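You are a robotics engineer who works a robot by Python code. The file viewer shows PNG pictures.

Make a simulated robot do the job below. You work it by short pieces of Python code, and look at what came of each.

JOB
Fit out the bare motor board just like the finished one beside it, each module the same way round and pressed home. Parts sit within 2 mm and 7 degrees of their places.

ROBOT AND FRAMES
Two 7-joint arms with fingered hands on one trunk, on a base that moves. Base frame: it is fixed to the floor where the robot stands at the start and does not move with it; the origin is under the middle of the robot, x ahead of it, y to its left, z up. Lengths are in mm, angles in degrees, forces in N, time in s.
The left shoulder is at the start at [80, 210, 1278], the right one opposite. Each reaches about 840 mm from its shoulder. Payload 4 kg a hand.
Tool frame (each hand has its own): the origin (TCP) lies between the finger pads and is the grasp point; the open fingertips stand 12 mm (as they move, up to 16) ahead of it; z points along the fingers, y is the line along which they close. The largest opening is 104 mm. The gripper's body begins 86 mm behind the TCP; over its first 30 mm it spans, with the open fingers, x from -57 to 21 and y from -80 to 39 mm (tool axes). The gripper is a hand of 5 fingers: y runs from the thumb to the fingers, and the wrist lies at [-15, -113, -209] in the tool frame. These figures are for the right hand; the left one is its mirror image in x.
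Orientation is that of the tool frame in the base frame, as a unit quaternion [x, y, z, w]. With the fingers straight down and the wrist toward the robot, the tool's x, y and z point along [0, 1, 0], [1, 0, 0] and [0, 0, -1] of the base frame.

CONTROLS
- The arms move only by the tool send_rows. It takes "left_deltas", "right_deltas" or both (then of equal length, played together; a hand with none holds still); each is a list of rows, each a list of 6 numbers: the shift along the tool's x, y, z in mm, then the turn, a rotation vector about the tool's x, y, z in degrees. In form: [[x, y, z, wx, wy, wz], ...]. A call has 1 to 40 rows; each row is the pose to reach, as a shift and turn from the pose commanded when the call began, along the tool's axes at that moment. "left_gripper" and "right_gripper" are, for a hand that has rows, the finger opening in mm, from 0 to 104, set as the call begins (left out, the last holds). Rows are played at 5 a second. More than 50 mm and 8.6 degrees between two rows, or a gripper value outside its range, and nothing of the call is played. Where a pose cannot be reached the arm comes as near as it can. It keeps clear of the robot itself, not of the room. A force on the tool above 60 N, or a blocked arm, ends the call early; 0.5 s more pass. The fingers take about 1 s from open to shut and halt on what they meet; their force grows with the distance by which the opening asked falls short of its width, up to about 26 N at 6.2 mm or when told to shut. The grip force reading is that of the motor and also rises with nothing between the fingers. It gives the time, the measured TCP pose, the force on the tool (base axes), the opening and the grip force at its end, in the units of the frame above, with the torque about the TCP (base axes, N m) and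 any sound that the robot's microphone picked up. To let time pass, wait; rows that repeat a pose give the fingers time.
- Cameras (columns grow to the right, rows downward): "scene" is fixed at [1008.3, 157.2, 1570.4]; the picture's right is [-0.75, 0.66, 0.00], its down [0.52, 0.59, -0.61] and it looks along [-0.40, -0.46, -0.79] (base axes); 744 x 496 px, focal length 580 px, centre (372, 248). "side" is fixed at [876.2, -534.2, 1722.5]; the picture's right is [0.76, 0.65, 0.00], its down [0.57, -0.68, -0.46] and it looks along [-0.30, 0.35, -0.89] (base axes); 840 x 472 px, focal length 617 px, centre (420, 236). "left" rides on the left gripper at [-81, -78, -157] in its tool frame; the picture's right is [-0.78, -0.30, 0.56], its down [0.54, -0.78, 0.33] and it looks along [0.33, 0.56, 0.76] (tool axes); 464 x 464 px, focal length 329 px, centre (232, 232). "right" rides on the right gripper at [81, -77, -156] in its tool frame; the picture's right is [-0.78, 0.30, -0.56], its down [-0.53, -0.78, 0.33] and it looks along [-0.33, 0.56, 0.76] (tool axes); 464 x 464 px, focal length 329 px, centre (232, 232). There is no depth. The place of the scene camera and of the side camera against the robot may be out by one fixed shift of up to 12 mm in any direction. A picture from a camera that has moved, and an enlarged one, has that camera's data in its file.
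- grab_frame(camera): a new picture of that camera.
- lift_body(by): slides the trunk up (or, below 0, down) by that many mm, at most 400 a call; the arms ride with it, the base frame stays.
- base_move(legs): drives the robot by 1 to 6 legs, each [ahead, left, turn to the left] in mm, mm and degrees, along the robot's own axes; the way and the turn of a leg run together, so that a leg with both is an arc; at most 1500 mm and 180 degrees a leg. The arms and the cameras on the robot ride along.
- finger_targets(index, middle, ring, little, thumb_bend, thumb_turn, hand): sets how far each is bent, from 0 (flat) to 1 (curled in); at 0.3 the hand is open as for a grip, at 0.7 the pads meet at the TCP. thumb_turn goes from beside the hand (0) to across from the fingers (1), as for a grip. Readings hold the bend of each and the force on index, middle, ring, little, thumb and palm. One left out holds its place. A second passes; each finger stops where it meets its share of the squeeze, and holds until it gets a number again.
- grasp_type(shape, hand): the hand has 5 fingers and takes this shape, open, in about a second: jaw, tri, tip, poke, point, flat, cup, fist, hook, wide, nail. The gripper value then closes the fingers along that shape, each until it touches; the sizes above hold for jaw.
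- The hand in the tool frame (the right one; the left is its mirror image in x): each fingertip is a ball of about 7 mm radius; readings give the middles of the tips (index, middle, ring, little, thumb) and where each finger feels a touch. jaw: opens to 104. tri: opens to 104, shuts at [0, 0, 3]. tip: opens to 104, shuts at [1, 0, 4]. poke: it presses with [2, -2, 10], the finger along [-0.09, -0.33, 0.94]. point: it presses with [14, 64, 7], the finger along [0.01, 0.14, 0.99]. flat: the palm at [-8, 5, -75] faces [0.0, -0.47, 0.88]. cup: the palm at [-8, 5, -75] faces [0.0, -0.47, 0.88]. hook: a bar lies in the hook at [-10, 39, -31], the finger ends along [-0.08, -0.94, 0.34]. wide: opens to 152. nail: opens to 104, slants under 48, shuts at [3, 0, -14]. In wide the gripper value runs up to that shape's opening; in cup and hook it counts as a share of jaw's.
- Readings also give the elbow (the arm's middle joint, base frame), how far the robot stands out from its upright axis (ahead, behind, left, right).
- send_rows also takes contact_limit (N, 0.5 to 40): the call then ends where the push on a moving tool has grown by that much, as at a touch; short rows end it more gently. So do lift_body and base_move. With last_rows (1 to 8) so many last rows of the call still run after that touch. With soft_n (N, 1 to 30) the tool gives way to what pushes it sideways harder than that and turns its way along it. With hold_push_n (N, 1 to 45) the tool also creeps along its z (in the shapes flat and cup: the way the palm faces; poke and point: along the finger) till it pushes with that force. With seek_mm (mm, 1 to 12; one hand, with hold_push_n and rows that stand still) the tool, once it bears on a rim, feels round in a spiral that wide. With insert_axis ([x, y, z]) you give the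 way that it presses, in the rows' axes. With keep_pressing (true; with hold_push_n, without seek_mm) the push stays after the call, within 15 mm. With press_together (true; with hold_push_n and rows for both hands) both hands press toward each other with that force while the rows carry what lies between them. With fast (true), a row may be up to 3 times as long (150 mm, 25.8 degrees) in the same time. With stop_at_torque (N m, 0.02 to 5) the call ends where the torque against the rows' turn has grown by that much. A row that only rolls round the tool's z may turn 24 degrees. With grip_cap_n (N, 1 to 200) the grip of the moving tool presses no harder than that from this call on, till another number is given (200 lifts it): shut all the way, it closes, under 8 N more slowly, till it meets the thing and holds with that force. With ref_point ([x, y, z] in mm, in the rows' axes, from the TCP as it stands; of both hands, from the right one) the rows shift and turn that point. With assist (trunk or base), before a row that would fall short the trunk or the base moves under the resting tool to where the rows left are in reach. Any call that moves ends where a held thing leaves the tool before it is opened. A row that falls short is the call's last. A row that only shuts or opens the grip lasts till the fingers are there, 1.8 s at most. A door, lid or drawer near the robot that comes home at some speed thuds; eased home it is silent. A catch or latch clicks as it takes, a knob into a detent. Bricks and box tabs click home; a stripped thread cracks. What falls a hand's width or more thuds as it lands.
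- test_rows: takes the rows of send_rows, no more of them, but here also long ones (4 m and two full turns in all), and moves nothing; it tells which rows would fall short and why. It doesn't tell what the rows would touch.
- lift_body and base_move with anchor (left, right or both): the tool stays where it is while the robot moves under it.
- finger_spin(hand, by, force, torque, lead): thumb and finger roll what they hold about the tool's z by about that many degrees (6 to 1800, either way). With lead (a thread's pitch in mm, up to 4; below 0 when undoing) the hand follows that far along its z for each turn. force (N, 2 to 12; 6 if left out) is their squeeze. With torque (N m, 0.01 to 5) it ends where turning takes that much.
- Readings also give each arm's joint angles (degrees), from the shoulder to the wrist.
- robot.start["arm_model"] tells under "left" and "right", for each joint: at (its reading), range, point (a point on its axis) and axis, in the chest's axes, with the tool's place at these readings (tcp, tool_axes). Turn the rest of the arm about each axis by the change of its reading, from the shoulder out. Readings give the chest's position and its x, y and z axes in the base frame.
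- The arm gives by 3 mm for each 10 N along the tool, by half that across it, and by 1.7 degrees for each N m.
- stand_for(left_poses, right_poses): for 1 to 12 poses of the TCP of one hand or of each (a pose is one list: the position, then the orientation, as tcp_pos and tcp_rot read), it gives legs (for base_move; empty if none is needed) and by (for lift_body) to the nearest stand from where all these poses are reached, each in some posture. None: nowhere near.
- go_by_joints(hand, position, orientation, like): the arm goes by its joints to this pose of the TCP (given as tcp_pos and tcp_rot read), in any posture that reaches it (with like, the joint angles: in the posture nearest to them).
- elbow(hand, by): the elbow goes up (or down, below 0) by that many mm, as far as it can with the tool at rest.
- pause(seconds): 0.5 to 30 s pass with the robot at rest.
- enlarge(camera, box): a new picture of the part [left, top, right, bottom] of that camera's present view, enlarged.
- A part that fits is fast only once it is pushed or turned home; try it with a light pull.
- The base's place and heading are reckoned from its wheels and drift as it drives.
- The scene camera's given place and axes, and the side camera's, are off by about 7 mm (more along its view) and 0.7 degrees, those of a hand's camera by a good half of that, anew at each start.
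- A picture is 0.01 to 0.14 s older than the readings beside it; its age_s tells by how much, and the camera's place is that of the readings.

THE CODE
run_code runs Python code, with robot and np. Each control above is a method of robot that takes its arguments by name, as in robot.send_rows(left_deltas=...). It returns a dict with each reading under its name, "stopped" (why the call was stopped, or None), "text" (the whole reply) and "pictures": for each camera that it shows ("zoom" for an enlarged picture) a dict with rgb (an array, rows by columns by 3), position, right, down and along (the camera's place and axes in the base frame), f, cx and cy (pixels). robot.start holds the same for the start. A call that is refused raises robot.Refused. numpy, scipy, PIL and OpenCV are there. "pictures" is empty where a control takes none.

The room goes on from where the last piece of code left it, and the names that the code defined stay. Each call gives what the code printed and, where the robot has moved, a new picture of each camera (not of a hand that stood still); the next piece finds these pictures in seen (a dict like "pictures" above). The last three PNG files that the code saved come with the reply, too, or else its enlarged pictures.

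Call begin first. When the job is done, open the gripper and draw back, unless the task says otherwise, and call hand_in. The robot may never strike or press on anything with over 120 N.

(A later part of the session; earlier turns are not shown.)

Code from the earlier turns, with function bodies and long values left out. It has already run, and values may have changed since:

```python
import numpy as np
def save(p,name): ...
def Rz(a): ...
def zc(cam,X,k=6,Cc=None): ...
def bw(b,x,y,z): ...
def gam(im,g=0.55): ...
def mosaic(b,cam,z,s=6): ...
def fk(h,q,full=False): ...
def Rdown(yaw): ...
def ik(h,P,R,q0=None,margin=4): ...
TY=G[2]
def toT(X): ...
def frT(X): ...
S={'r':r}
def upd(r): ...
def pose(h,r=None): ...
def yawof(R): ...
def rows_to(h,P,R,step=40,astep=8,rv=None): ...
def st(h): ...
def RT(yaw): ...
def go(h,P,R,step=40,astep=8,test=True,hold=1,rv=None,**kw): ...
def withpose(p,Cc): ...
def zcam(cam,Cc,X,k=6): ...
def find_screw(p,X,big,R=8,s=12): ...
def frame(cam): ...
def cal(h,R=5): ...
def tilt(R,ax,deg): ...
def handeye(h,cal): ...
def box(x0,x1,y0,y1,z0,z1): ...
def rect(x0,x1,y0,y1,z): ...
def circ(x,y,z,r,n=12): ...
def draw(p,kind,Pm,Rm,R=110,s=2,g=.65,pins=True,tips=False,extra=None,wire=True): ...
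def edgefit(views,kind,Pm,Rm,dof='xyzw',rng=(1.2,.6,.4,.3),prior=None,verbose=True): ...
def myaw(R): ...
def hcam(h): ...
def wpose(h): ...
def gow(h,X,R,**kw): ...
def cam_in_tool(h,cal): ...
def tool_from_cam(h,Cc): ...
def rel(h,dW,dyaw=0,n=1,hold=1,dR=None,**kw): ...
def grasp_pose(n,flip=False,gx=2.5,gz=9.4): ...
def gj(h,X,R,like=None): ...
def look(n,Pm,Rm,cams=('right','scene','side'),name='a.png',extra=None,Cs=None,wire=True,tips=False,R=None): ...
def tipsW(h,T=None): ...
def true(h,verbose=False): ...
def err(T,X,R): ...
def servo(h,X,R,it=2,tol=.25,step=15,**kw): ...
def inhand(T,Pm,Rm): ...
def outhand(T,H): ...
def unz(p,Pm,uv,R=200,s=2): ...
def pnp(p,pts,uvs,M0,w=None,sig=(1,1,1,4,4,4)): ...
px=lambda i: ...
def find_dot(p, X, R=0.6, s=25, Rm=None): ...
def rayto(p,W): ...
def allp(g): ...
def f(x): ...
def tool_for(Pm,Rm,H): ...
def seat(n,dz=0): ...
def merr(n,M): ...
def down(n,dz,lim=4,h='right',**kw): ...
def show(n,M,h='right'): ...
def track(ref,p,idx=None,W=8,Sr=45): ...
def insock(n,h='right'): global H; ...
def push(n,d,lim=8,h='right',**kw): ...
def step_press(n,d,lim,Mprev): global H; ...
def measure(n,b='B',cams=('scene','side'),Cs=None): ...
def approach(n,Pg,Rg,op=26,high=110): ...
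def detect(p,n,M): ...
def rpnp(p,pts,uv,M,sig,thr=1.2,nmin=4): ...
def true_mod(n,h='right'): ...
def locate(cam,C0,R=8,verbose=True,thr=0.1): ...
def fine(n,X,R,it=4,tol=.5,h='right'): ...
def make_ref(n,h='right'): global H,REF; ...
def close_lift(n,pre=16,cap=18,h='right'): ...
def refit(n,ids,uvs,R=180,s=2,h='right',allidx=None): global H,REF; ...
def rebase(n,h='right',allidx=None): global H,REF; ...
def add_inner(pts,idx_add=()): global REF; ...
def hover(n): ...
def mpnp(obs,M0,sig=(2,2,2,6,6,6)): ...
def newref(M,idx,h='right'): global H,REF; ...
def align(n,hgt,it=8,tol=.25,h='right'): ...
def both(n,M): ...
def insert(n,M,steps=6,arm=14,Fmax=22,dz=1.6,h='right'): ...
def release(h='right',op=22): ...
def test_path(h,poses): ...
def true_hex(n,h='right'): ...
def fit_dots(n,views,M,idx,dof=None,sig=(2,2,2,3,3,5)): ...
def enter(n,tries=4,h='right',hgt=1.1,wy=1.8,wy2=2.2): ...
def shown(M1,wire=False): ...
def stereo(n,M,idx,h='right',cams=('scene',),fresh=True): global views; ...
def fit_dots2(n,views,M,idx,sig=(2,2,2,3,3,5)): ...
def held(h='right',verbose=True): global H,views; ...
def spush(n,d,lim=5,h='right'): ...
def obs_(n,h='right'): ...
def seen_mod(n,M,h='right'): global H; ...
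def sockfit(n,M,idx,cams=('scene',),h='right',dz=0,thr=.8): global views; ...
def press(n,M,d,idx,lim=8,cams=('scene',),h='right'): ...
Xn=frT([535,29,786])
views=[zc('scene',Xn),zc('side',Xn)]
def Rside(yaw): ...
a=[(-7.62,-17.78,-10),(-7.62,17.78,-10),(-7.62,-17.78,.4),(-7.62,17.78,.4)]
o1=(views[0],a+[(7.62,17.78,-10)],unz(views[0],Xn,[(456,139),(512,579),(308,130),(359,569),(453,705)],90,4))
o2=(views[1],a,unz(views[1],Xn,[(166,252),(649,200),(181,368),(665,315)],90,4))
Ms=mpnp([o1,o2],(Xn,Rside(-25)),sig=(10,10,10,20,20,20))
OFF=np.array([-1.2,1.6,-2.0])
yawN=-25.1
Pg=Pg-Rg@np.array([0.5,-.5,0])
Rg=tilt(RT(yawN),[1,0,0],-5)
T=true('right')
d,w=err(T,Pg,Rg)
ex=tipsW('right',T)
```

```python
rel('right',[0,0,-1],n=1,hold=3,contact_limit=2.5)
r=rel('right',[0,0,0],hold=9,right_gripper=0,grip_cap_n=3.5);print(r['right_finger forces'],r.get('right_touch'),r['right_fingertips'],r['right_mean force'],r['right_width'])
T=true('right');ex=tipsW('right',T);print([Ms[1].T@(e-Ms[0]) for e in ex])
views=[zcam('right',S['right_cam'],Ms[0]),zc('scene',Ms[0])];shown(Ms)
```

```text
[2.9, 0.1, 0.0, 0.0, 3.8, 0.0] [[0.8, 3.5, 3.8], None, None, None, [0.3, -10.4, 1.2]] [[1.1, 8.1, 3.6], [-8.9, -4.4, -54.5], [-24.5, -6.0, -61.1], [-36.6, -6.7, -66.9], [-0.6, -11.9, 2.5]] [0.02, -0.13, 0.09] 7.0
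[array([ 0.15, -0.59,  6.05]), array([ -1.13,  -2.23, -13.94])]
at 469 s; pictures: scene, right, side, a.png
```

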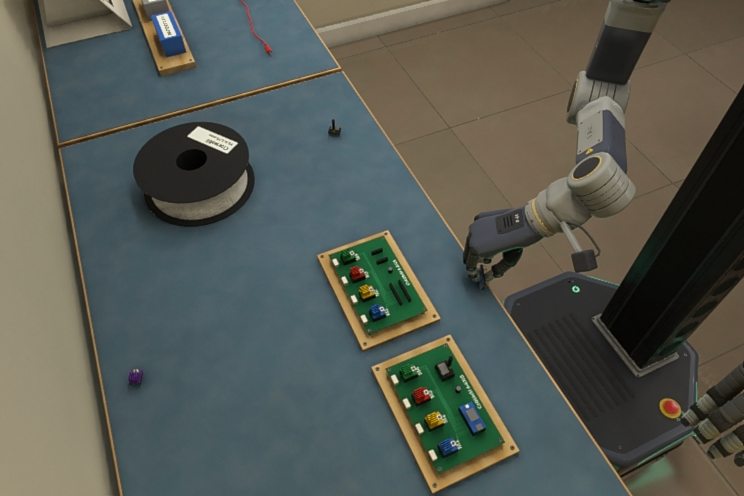

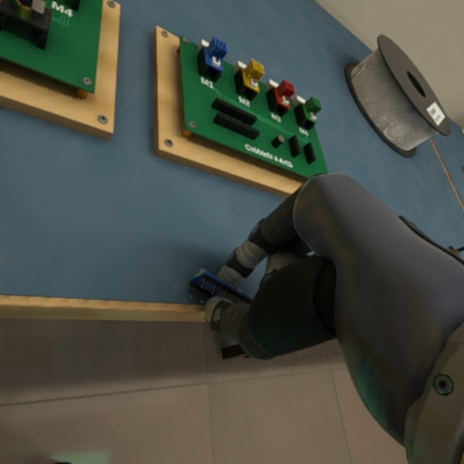

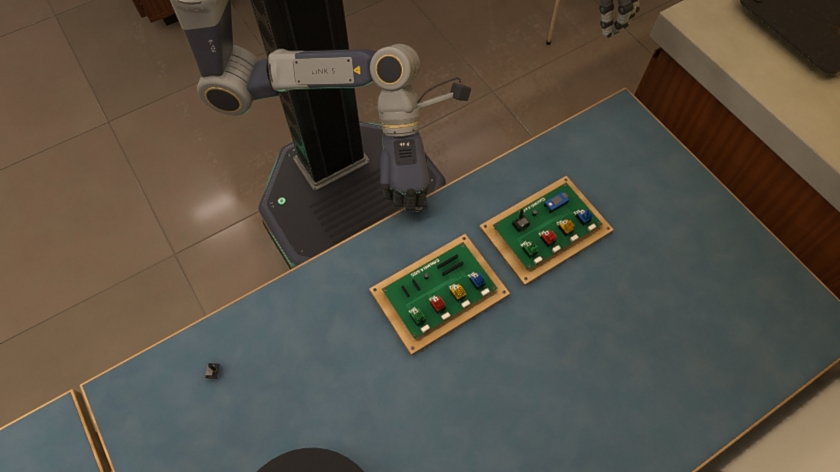

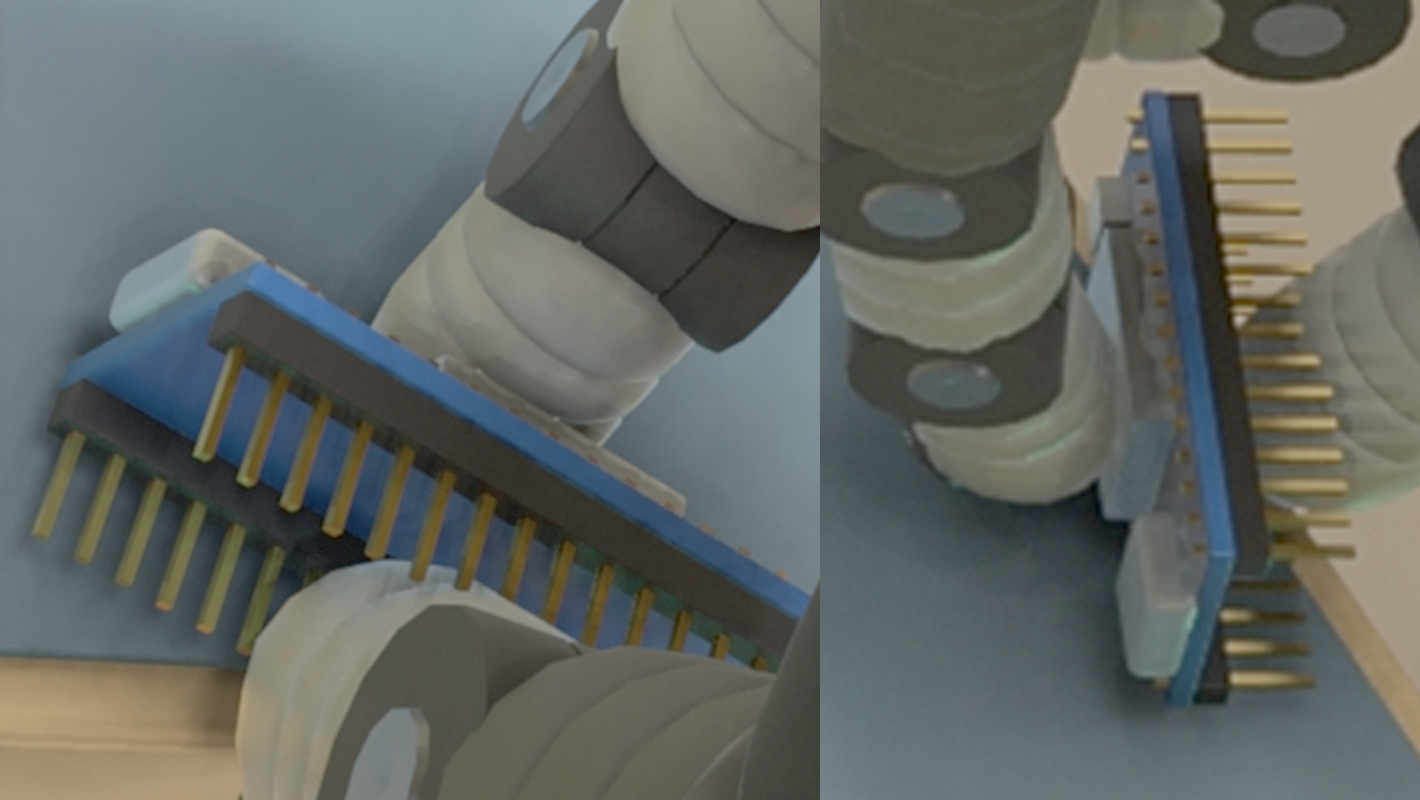

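```python
r=rel('right',[0,0,0],hold=4,right_gripper=0,grip_cap_n=5);print(r['right_finger forces'],r.get('right_touch'),r['right_width'])
rel('right',frT([1.5,0,3.5]),n=3,hold=0)
r=rel('right',frT([45,0,0]),n=9,hold=2,contact_limit=4);print(r['right_finger forces'],r.get('right_touch'),r['right_width'],r['right_mean force'])
T=true('right');Mx=(Ms[0]+frT([46,0,3.5]),Ms[1])
views=[zcam('right',S['right_cam'],Mx[0]),zc('scene',Mx[0])];shown(Mx)
```

```text
[4.2, 0.0, 0.1, 0.1, 5.5, 0.0] [[0.5, 3.5, 3.6], None, None, None, [1.2, -10.8, 1.3]] 4.8
[4.2, 0.1, 0.0, 0.1, 5.3, 0.1] [[0.8, 2.8, 4.7], None, None, None, [1.3, -9.5, 1.1]] 4.8 [0.35, 0.0, -0.25]
at 474 s; pictures: scene, right, side, a.png
```

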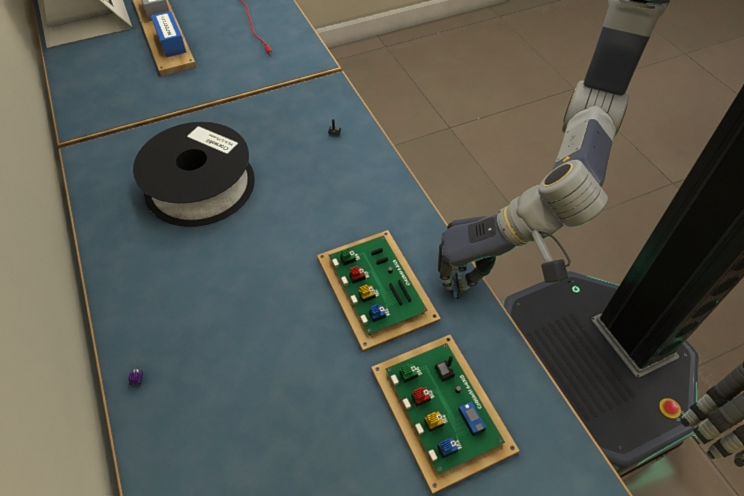

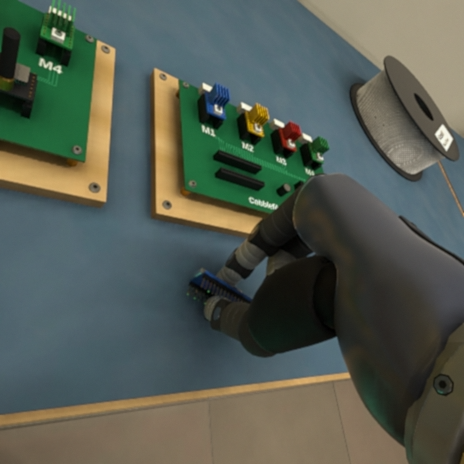

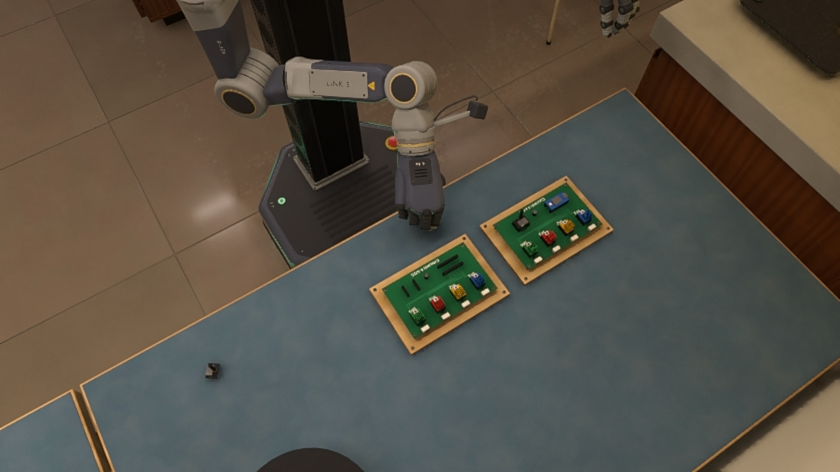

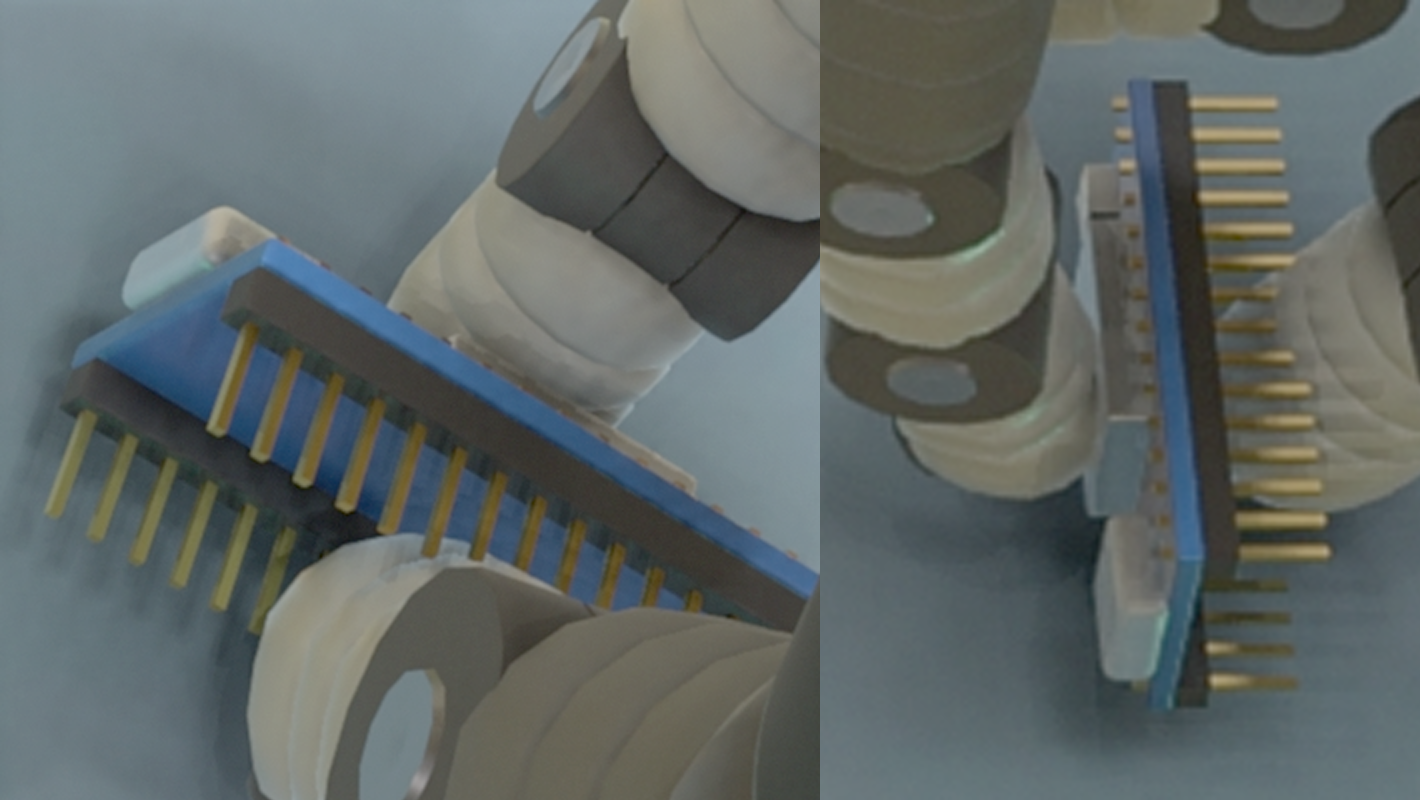

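```python
o1=(views[0],[(-7.62,2.54*(i-7),-10) for i in (14,13,12,11)]+[(7.62,2.54*(i-7),-10) for i in (14,13,12,11)],unz(views[0],Mx[0],[(217,429),(260,454),(302,479),(345,505),(53,512),(95,536),(136,559),(177,583)],230,2))
o2=(views[1],[(-7.62,-17.78,-10),(-7.62,17.78,-10),(-7.62,-17.78,.4),(-7.62,17.78,.4),(7.62,17.78,-10)],unz(views[1],Mx[0],np.array([(1277,104),(1329,552),(1118,104),(1166,552),(1296,683)])-[720,0],100,4))
Mh=mpnp([o1,o2],Mx,sig=(5,5,5,20,20,20));H=inhand(T,*Mh);print(toT(Mh[0]),(Rz(-TY)@Mh[1]).T*100,H[0])
r=rel('right',[0,0,70],n=7,hold=1);print(r['right_finger forces'],r['right_width'])
gow('right',frT([640,-20,870]),tilt(RT(-10),[1,0,0],-5),step=15,astep=4)
r=upd(robot.base_move(legs=[[205,0,0]]));print(r['robot x, y, heading'],r['right_finger forces'],r['right_width']);st('right')
C0=hcam('right');Cc,o=locate('right',C0,R=6)
save(np.zeros((8,8,3),np.uint8),'z.png')
```

```text
mpnp [-0.65  0.38  1.39] [3.05 4.43 0.91] res [[-0.14 -0.05  0.32 -0.01  0.14 -0.08  0.01 -0.09 -0.2  -0.42  0.33  0.16  0.21]
 [-0.08  0.15  0.26 -0.26  0.08 -0.08  0.15 -0.23  0.18  0.27 -0.03  0.06 -0.22]]
[585.63  31.45 791.24] [[  1.39   1.24 -99.98]
 [ 41.09  91.15   1.7 ]
 [ 91.16 -41.1    0.75]] [1.8  0.35 2.93]
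[4.4, 0.1, 0.0, 0.0, 5.3, 0.1] 5.4
[348.3, -40.5, -17.1] [4.4, 0.0, 0.1, 0.1, 5.2, 0.0] 6.0
right T [842.4  -22.97 872.7 ] yaw -10.2 z [  8.7   -1.02 -99.62] F [-0.2, 0.6, 0.6] w 6.0 5.4 q [-29.2, 14.4, 6.5, 103.8, -22.9, -81.2, 28.8] elb [ 473.22 -113.53  914.8 ] chest z 1209.7
few screws []
at 479 s; pictures: scene, right, left, side, z.png
```

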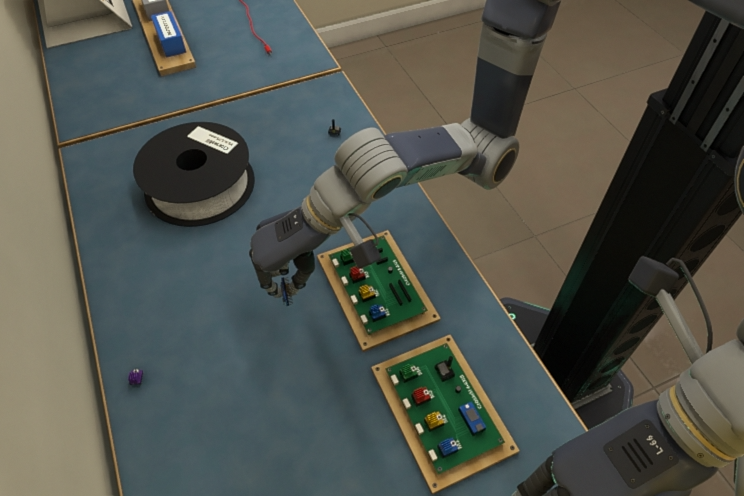

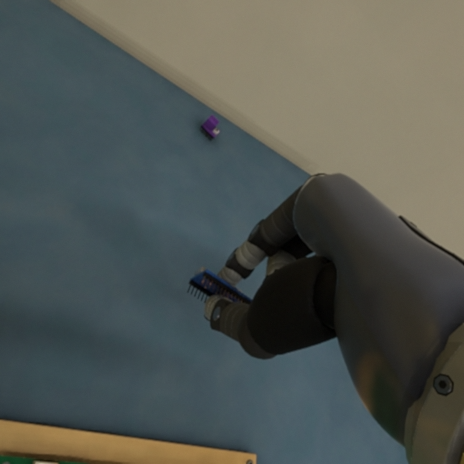

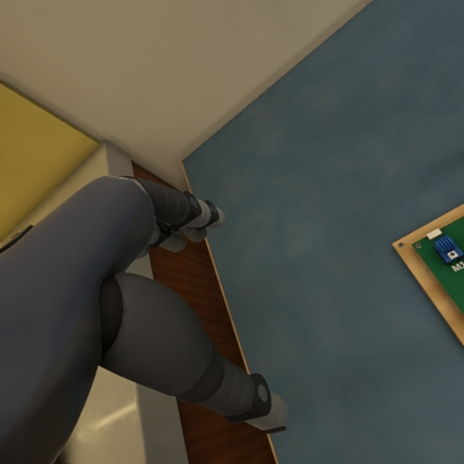

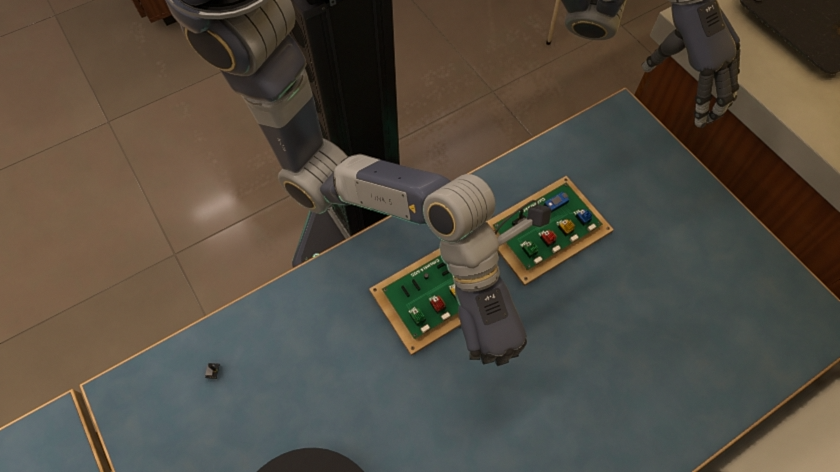

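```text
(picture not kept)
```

```python
R=tilt(RT(-14),[1,0,0],-12)
gow('right',frT([815,65,835]),R,step=15,astep=4)
C0=hcam('right');Cc,o=locate('right',C0,R=7)
T=tool_from_cam('right',Cc) if Cc is not None else true('right');print(T[0]-pose('right')[0],toT(T[0]))
M=outhand(T,H);print((Rz(-TY)@M[1]).T*100)
for pt in [(9,19,0),(9,-19,0),(9,19,-4.1),(9,-19,-4.1),(7.9,17.8,-10),(7.9,-17.8,-10)]: print(pt,toT(M[0]+M[1]@np.array(pt)))
print([toT(e) for e in tipsW('right',T)])
V=look('nano',*M,Cs={'right':Cc if Cc is not None else C0},tips=True,cams=('right','scene'))
```

```text
right screws ['Bw4', 'Bw1', 'Bp4', 'Bp1', 'Fw4', 'Fp4'] max err 0.019 corr [-1.83 -1.73 -0.67  0.15 -0.14 -0.1 ]
[ 1.05  2.77 -2.06] [816.62  66.28 834.34]
[[ 12.51  -1.27 -99.21]
 [ 21.63  97.62   1.48]
 [ 96.83 -21.64  12.49]]
(9, 19, 0) [823.2   86.22 822.89]
(9, -19, 0) [814.98  49.13 822.33]
(9, 19, -4.1) [819.23  87.11 822.38]
(9, -19, -4.1) [811.01  50.01 821.82]
(7.9, 17.8, -10) [813.12  87.23 822.72]
(7.9, -17.8, -10) [805.42  52.48 822.19]
[array([825.3 ,  65.28, 832.49]), array([807.15,  68.87, 829.5 ])]
at 481 s; pictures: scene, right, side, a.png
```

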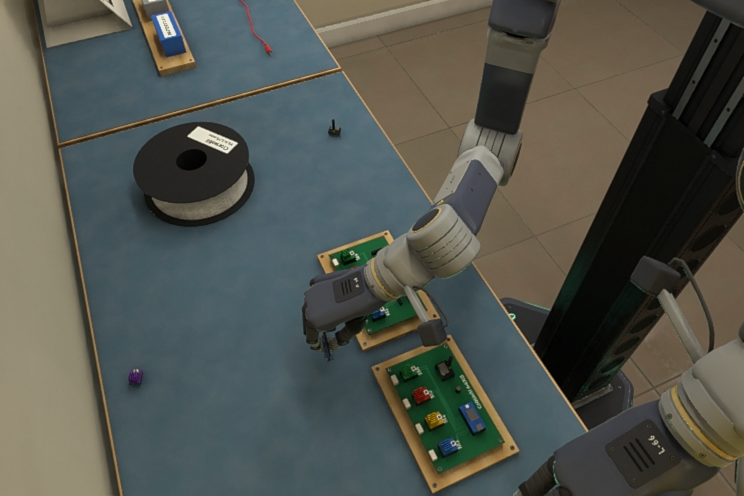

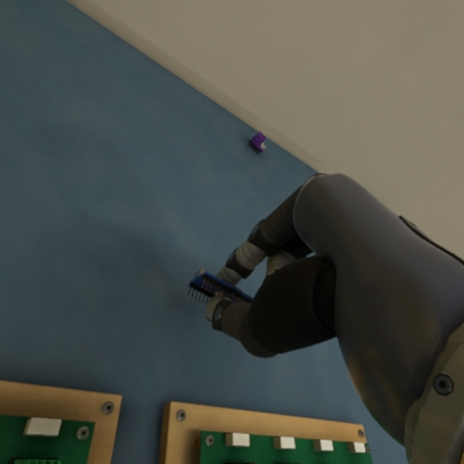

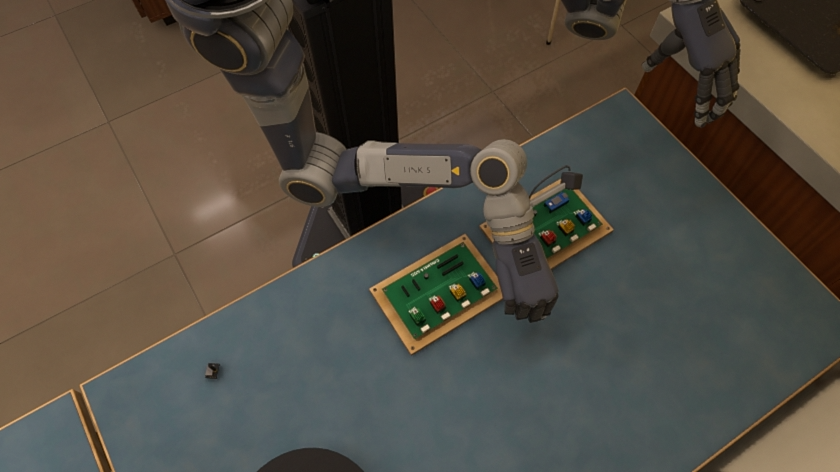

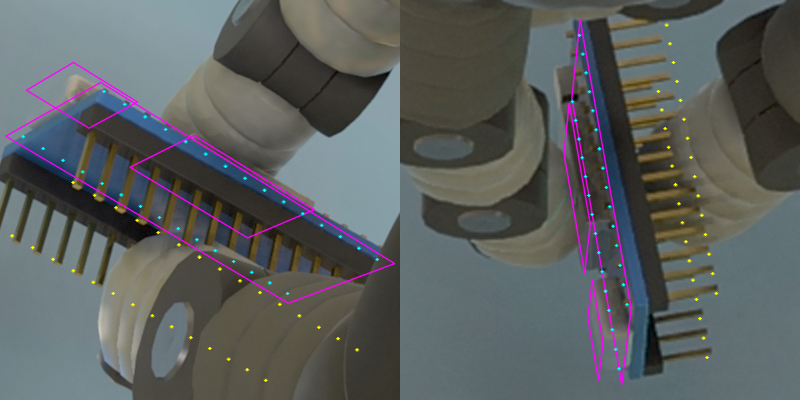

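```python
OFF=np.array([1.0,2.5,-2.1])
rel('right',[0,0,-36],n=6,hold=3,contact_limit=2.5)
T=true('right');M=outhand(T,H);print(S['right_n'],toT(T[0]),S['r']['right_touch'],S['r']['right_finger forces'])
views=[zcam('right',S['right_cam'],M[0]),zc('scene',M[0])]
save(np.hstack([draw(views[0],'nano',*M,R=230,s=2,wire=False,g=.55)[:800,:900],draw(views[1],'nano',*M,R=133,s=3,wire=False,g=.55)[:,150:650].repeat(1,0)[np.r_[0:798,797,797]]]),'a.png')
```

```text
4 [816.03  65.37 798.4 ] [[1.1, 2.7, 4.4], None, None, None, [0.2, -9.0, 0.7]] [4.7, 0.1, 0.0, 0.1, 5.5, 0.1]
at 483 s; pictures: scene, right, side, a.png
```

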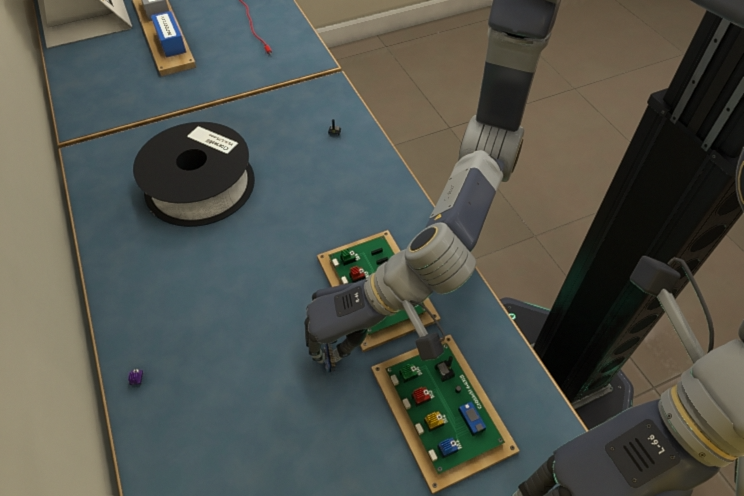

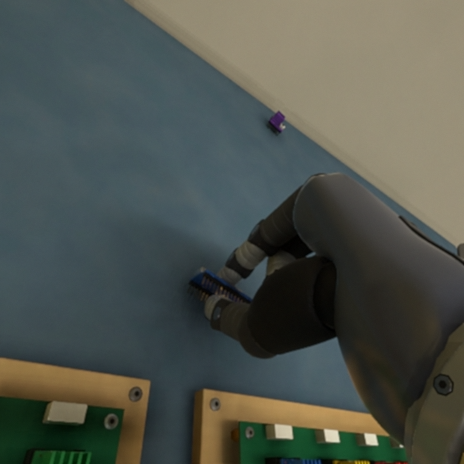

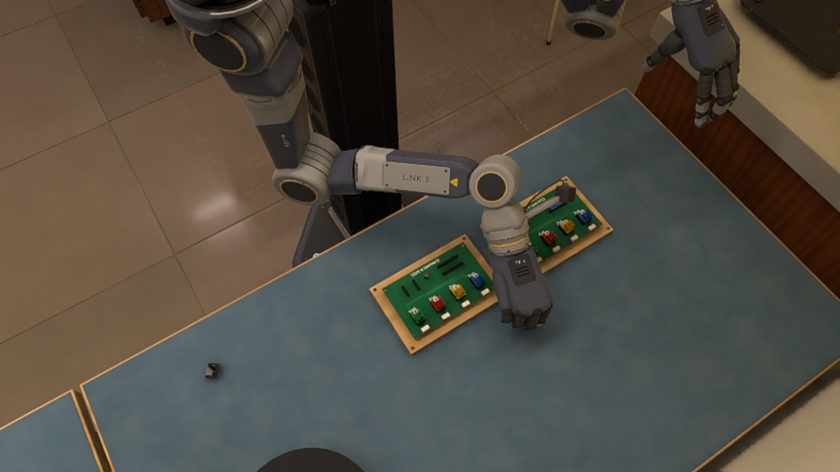

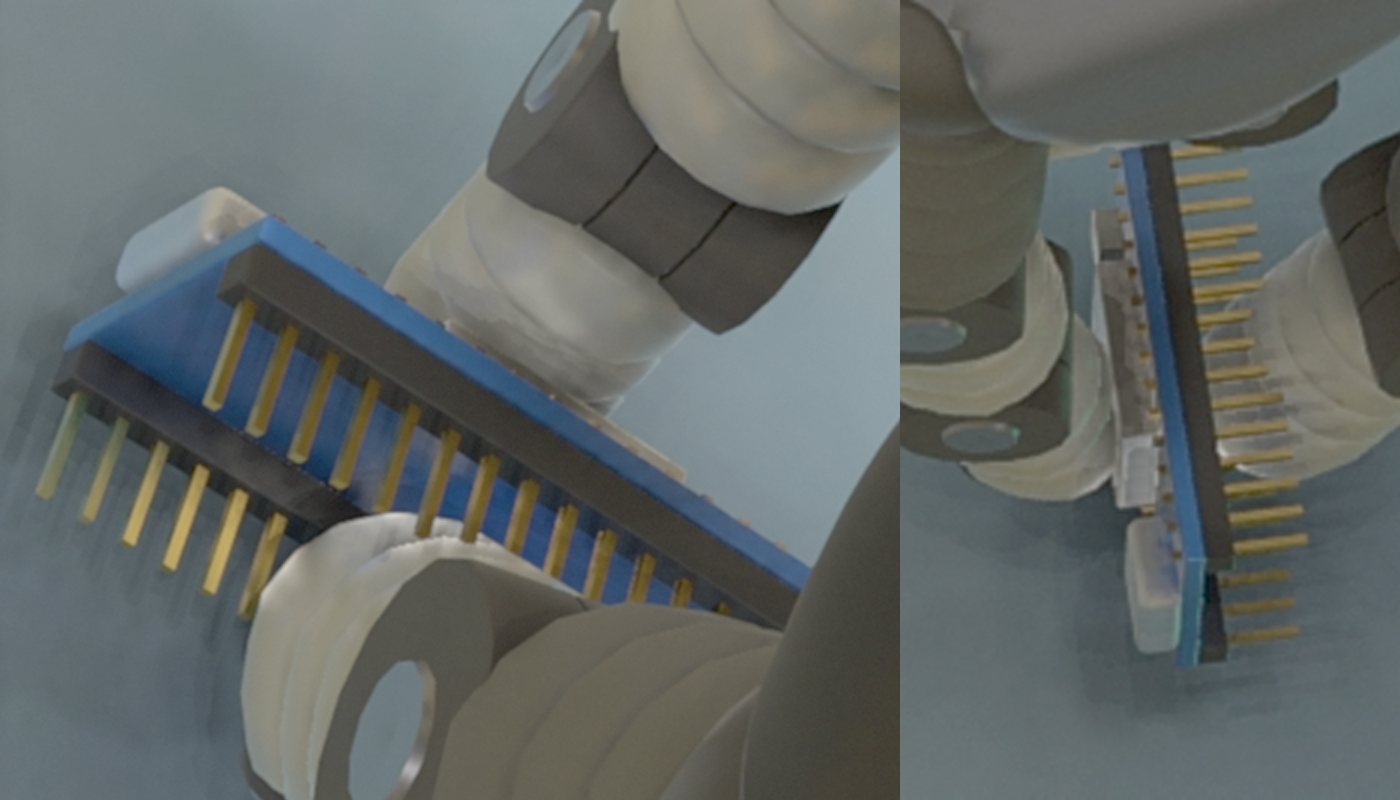

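```python
o1=(views[0],[(-7.62,2.54*(i-7),-10) for i in (14,13,12,11)]+[(7.62,2.54*(i-7),-10) for i in (14,13,12,11)],unz(views[0],M[0],[(212,403),(254,429),(297,456),(340,482),(45,493),(87,516),(128,540),(170,564)],230,2))
o2=(views[1],[(-7.62,17.78,-10),(-7.62,-15.24,-10),(-7.62,17.78,.4),(-7.62,-17.78,.4),(7.62,17.78,-10)],unz(views[1],M[0],np.array([(1306,540),(1246,174),(1176,554),(1116,163),(1297,631)])-[750,0],133,3))
Mh=mpnp([o1,o2],M,sig=(5,5,5,20,20,20));H=inhand(T,*Mh);print((Rz(-TY)@Mh[1]).T*100)
low=[toT(Mh[0]+Mh[1]@np.array(pt)) for pt in [(9,19,-4.1),(9,-19,-4.1),(7.9,17.8,-10),(7.9,-17.8,-10)]];print(np.array(low),[toT(e) for e in tipsW('right',T)])
lean=np.degrees(np.arcsin(Mh[1][2,2]));print('lean',lean)
if 3<lean<20:
    rel('right',[0,0,-9],n=14,hold=2,contact_limit=1.5)
    r=upd(robot.pause(seconds=.6));T=true('right');print(toT(T[0]),r['right_mean force'],r['right_touch'],r['right_finger forces'])
    M=outhand(T,H);print(np.array([toT(M[0]+M[1]@np.array(pt)) for pt in [(9,19,-4.1),(9,-19,-4.1),(7.9,17.8,-10),(7.9,-17.8,-10)]]))
    V=look('nano',*M,Cs={'right':S['right_cam']},tips=True,cams=('right','scene'))
```

```text
mpnp [0.28 0.08 0.35] [ 0.47  0.88 -1.01] res [[ 0.02  0.42  0.11 -0.4   0.53  0.14  0.07 -0.68  0.36  0.25  0.02 -0.52  0.05]
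 [ 0.07  0.29 -0.12 -0.15 -0.73  0.08  0.27  0.35  0.17  0.06  0.85 -0.53  0.01]]
[[ 10.83  -0.46 -99.41]
 [ 23.31  97.22   2.09]
 [ 96.64 -23.4   10.64]]
[[819.1   86.36 786.96]
 [810.24  49.42 786.17]
 [813.    86.58 787.4 ]
 [804.7   51.97 786.66]] [array([824.71,  64.39, 796.53]), array([806.23,  68.15, 794.83])]
lean 6.10855719451495
STOPPED: stopped in row 11 (right hand): the force on the tool changed by as much as was asked; the commanded pose now lies on the row's line, as far along as the tool got
[815.98  67.13 792.37] [0.2, 0.53, 1.21] [[1.1, 3.5, 3.9], None, None, None, [2.2, -10.7, 2.7]] [4.9, 0.0, 0.0, 0.1, 8.4, 0.1]
[[819.04  88.13 780.95]
 [810.19  51.18 780.14]
 [812.94  88.35 781.39]
 [804.65  53.74 780.64]]
at 487 s; pictures: scene, right, side, a.png
```

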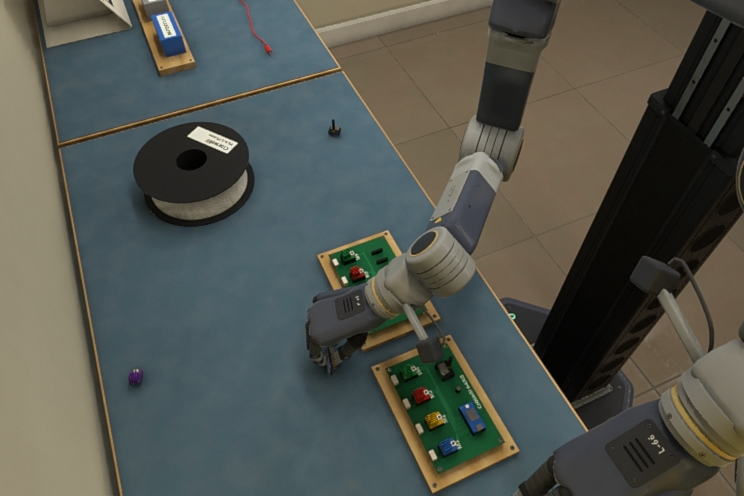

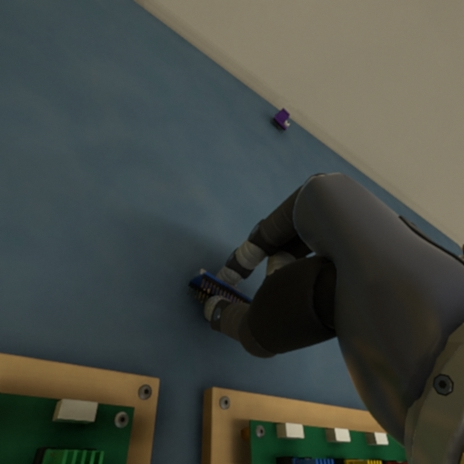

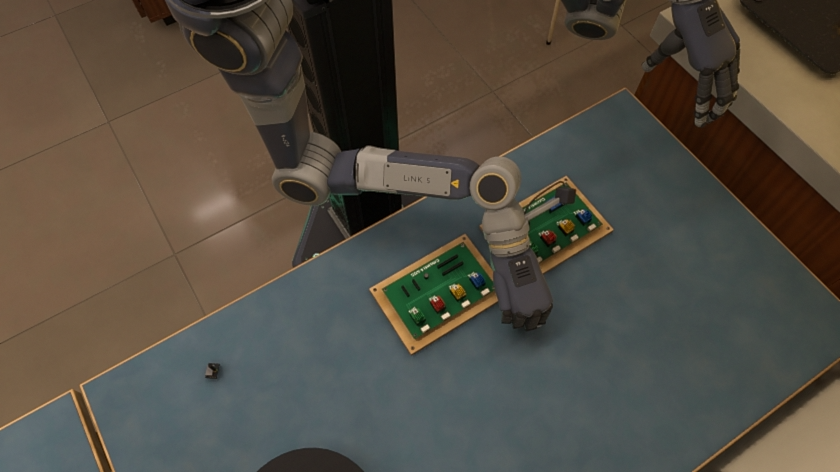

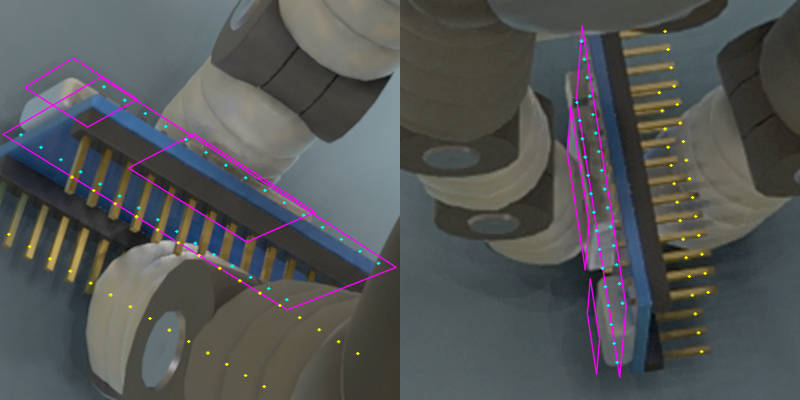

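```python
rel('right',[0,0,3],n=2,hold=1)
T=true('right');R=tilt(RT(-14),[1,0,0],-2);d,w=err(T,T[0],R)
rel('right',[0,0,0],dR=w,n=5,hold=2)
r=rel('right',[0,0,0],hold=4,right_gripper=0,grip_cap_n=3);print(r['right_finger forces'],r['right_touch'])
T=true('right');print(toT(T[0]))
rel('right',[0,0,790.0-T[0][2]],n=10,hold=3,contact_limit=1.5)
r=upd(robot.pause(seconds=.6));T=true('right');print(toT(T[0]),r['right_mean force'],r['right_touch'],r['right_finger forces'],r['right_bend'],r['right_fingertips'])
M=outhand(T,H);print(np.array([toT(M[0]+M[1]@np.array(pt)) for pt in [(9,19,0),(9,-19,0),(7.9,17.8,-10),(7.9,-17.8,-10)]]),[toT(e) for e in tipsW('right',T)])
V=look('nano',*M,Cs={'right':S['right_cam']},tips=True,cams=('right','scene'))
```

```text
[2.9, 0.0, 0.0, 0.1, 4.1, 0.0] [[0.8, 2.6, 3.7], None, None, None, [-0.5, -9.8, 0.6]]
[816.58  66.49 795.37]
[816.17  66.93 789.71] [-0.22, -0.45, 0.4] [[1.6, 3.1, 3.6], None, None, None, [1.2, -9.6, 2.1]] [3.0, 0.0, 0.1, 0.0, 5.0, 0.0] [0.68, 0.97, 0.99, 1.0, 0.66, 1.0] [[1.1, 8.1, 3.6], [-8.7, -2.9, -53.3], [-25.2, -5.5, -61.3], [-35.9, -7.0, -66.8], [-0.1, -12.0, 2.1]]
[[821.53  87.45 778.66]
 [812.22  50.62 777.6 ]
 [811.62  88.66 780.39]
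 [802.9   54.16 779.4 ]] [array([824.41,  66.01, 786.39]), array([804.59,  69.75, 787.21])]
at 494 s; pictures: scene, right, side, a.png
```

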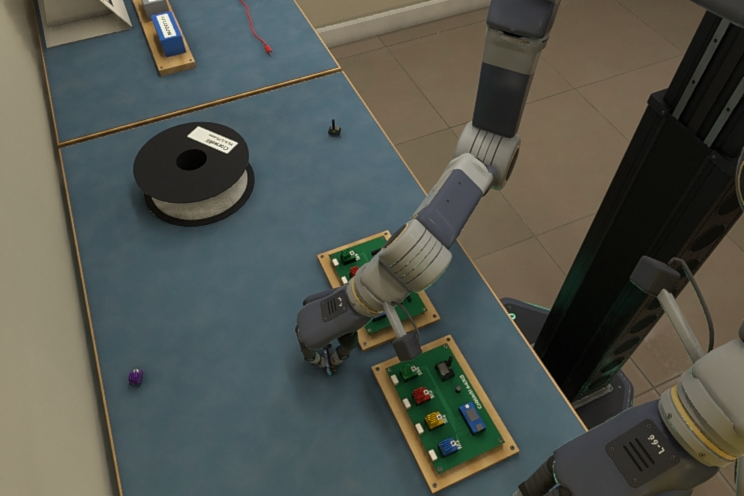

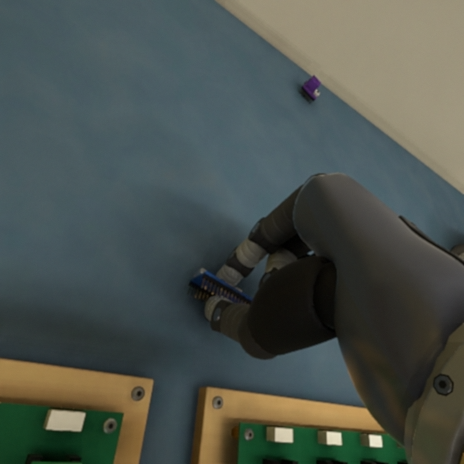

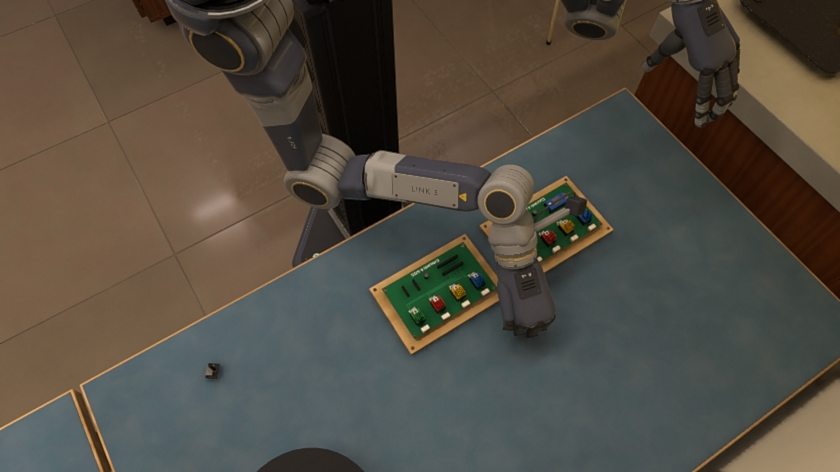

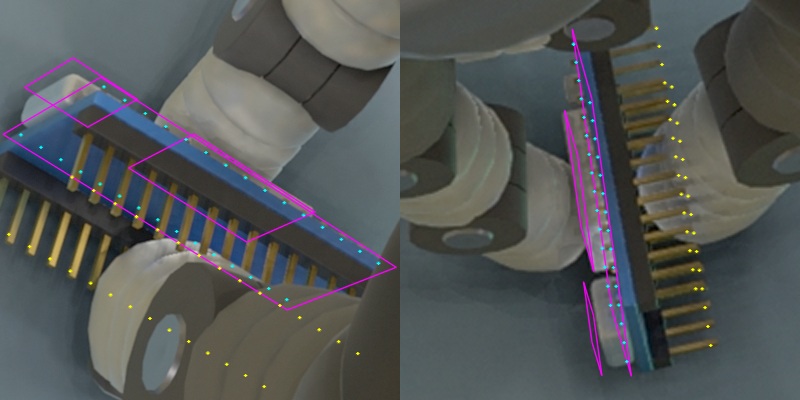

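```python
import inspect
T=true('right');M=outhand(T,H);print(toT(M[0]),M[1],S['right_n'])
V=look('nano',*M,Cs={'right':S['right_cam']},extra=tipsW('right',T))
```

```text
[817.39  68.64 787.11] [[-0.04  0.52  0.85]
 [ 0.06  0.85 -0.52]
 [-1.    0.03 -0.07]] 4
at 494 s; pictures: a.png
```

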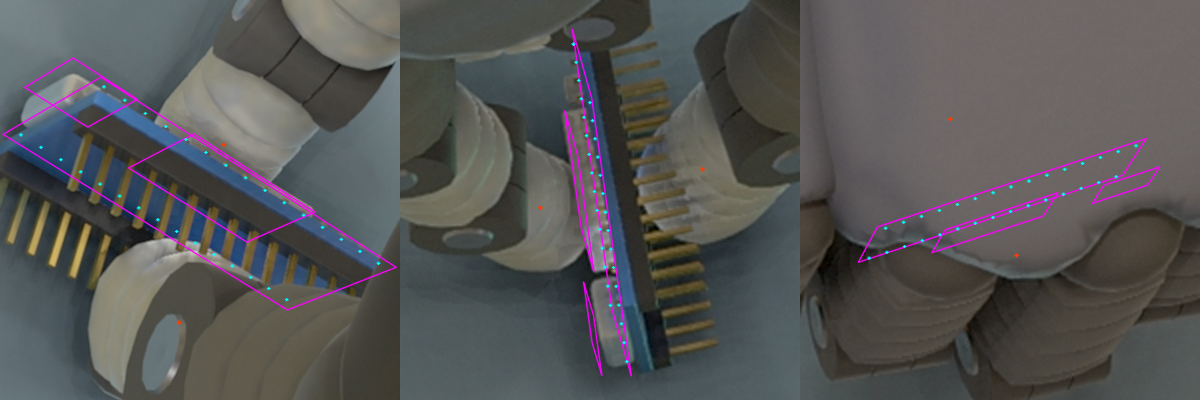

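```python
r=upd(robot.finger_targets(thumb_bend=0.60,hand='right'))
print(r['right_bend'],r['right_finger forces'],r['right_fingertips'][0::4],r['right_force'],[l for l in r['text'].split('\n') if 'sound' in l], r['stopped'])
T=true('right');M=outhand(T,H)
V=look('nano',*M,Cs={'right':S['right_cam']},extra=tipsW('right',T),cams=('right','scene'));print([toT(e) for e in tipsW('right',T)])
```

```text
[0.68, 0.97, 0.99, 1.0, 0.64, 1.0] [0.5, 0.0, 0.0, 0.0, 1.4, 0.0] [[0.6, 9.6, 3.8], [0.2, -13.8, 2.3]] [0.6, -0.4, 1.7] [] None
[array([825.8 ,  65.12, 786.29]), array([802.98,  70.45, 786.98])]
at 495 s; pictures: scene, side, a.png
```

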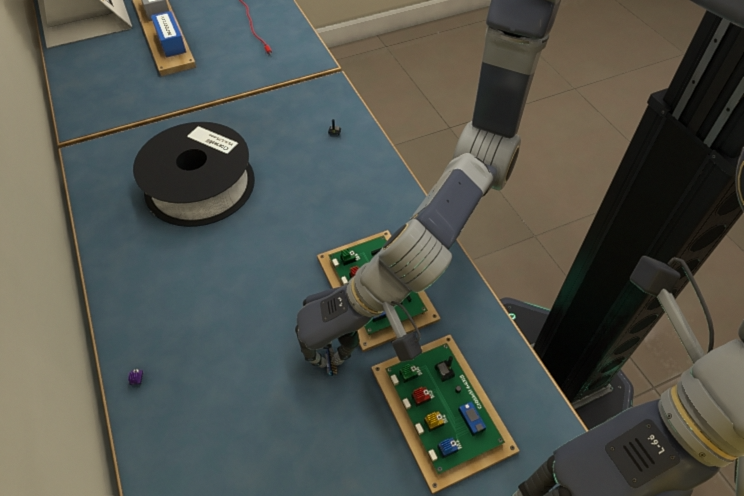

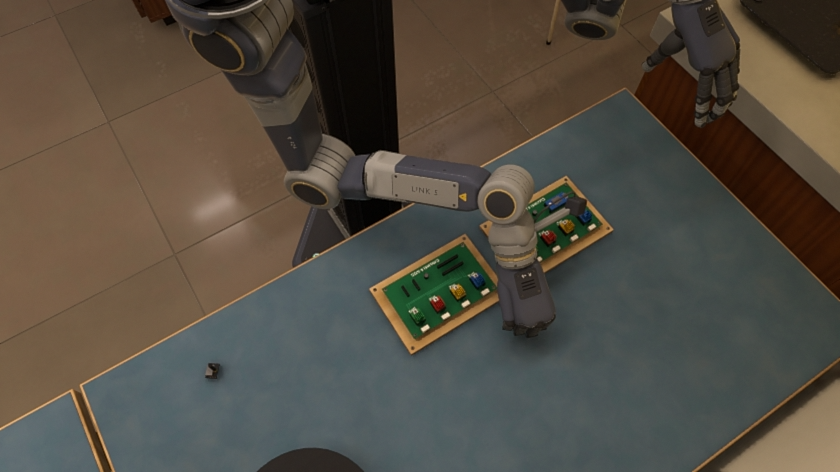

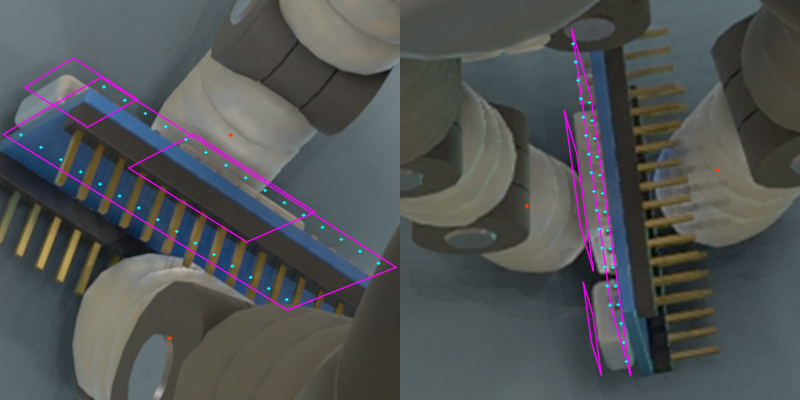

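```python
print(S['r'].get('right_touch'))
r=upd(robot.pause(seconds=0.6));print(r['right_bend'],r['right_finger forces'],r['right_fingertips'][0::4],r['right_mean force'],r.get('right_touch'))
r=rel('right',[0,0,1.0],hold=3);print(r['right_bend'],r['right_finger forces'],r['right_fingertips'][0::4],r['right_mean force'],r.get('right_touch'))
T=true('right');M=outhand(T,H)
V=look('nano',*M,Cs={'right':S['right_cam']},extra=tipsW('right',T),cams=('right','scene'));print([toT(e) for e in tipsW('right',T)])
```

```text
[[2.4, 5.4, 7.0], None, None, None, [2.3, -11.9, 3.5]]
[0.68, 0.97, 0.99, 1.0, 0.64, 1.0] [0.5, 0.0, 0.1, 0.1, 1.5, 0.0] [[0.6, 9.6, 3.8], [0.2, -13.8, 2.3]] [-0.07, -0.35, 0.53] [[1.6, 5.1, 5.9], None, None, None, [2.0, -11.4, 3.5]]
STOPPED: stopped in row 4 (right hand): the held thing left the tool; the commanded pose is now the measured one
[0.68, 0.97, 0.99, 1.0, 0.61, 1.0] [0.0, 0.0, 0.0, 0.0, 1.2, 0.0] [[1.4, 8.7, 3.5], [1.3, -20.3, 2.8]] [-0.33, -0.17, -0.02] [None, None, None, None, [4.5, -22.6, 12.0]]
[array([825.91,  66.27, 787.27]), array([797.76,  73.24, 786.97])]
at 496 s; pictures: scene, right, side, a.png
```

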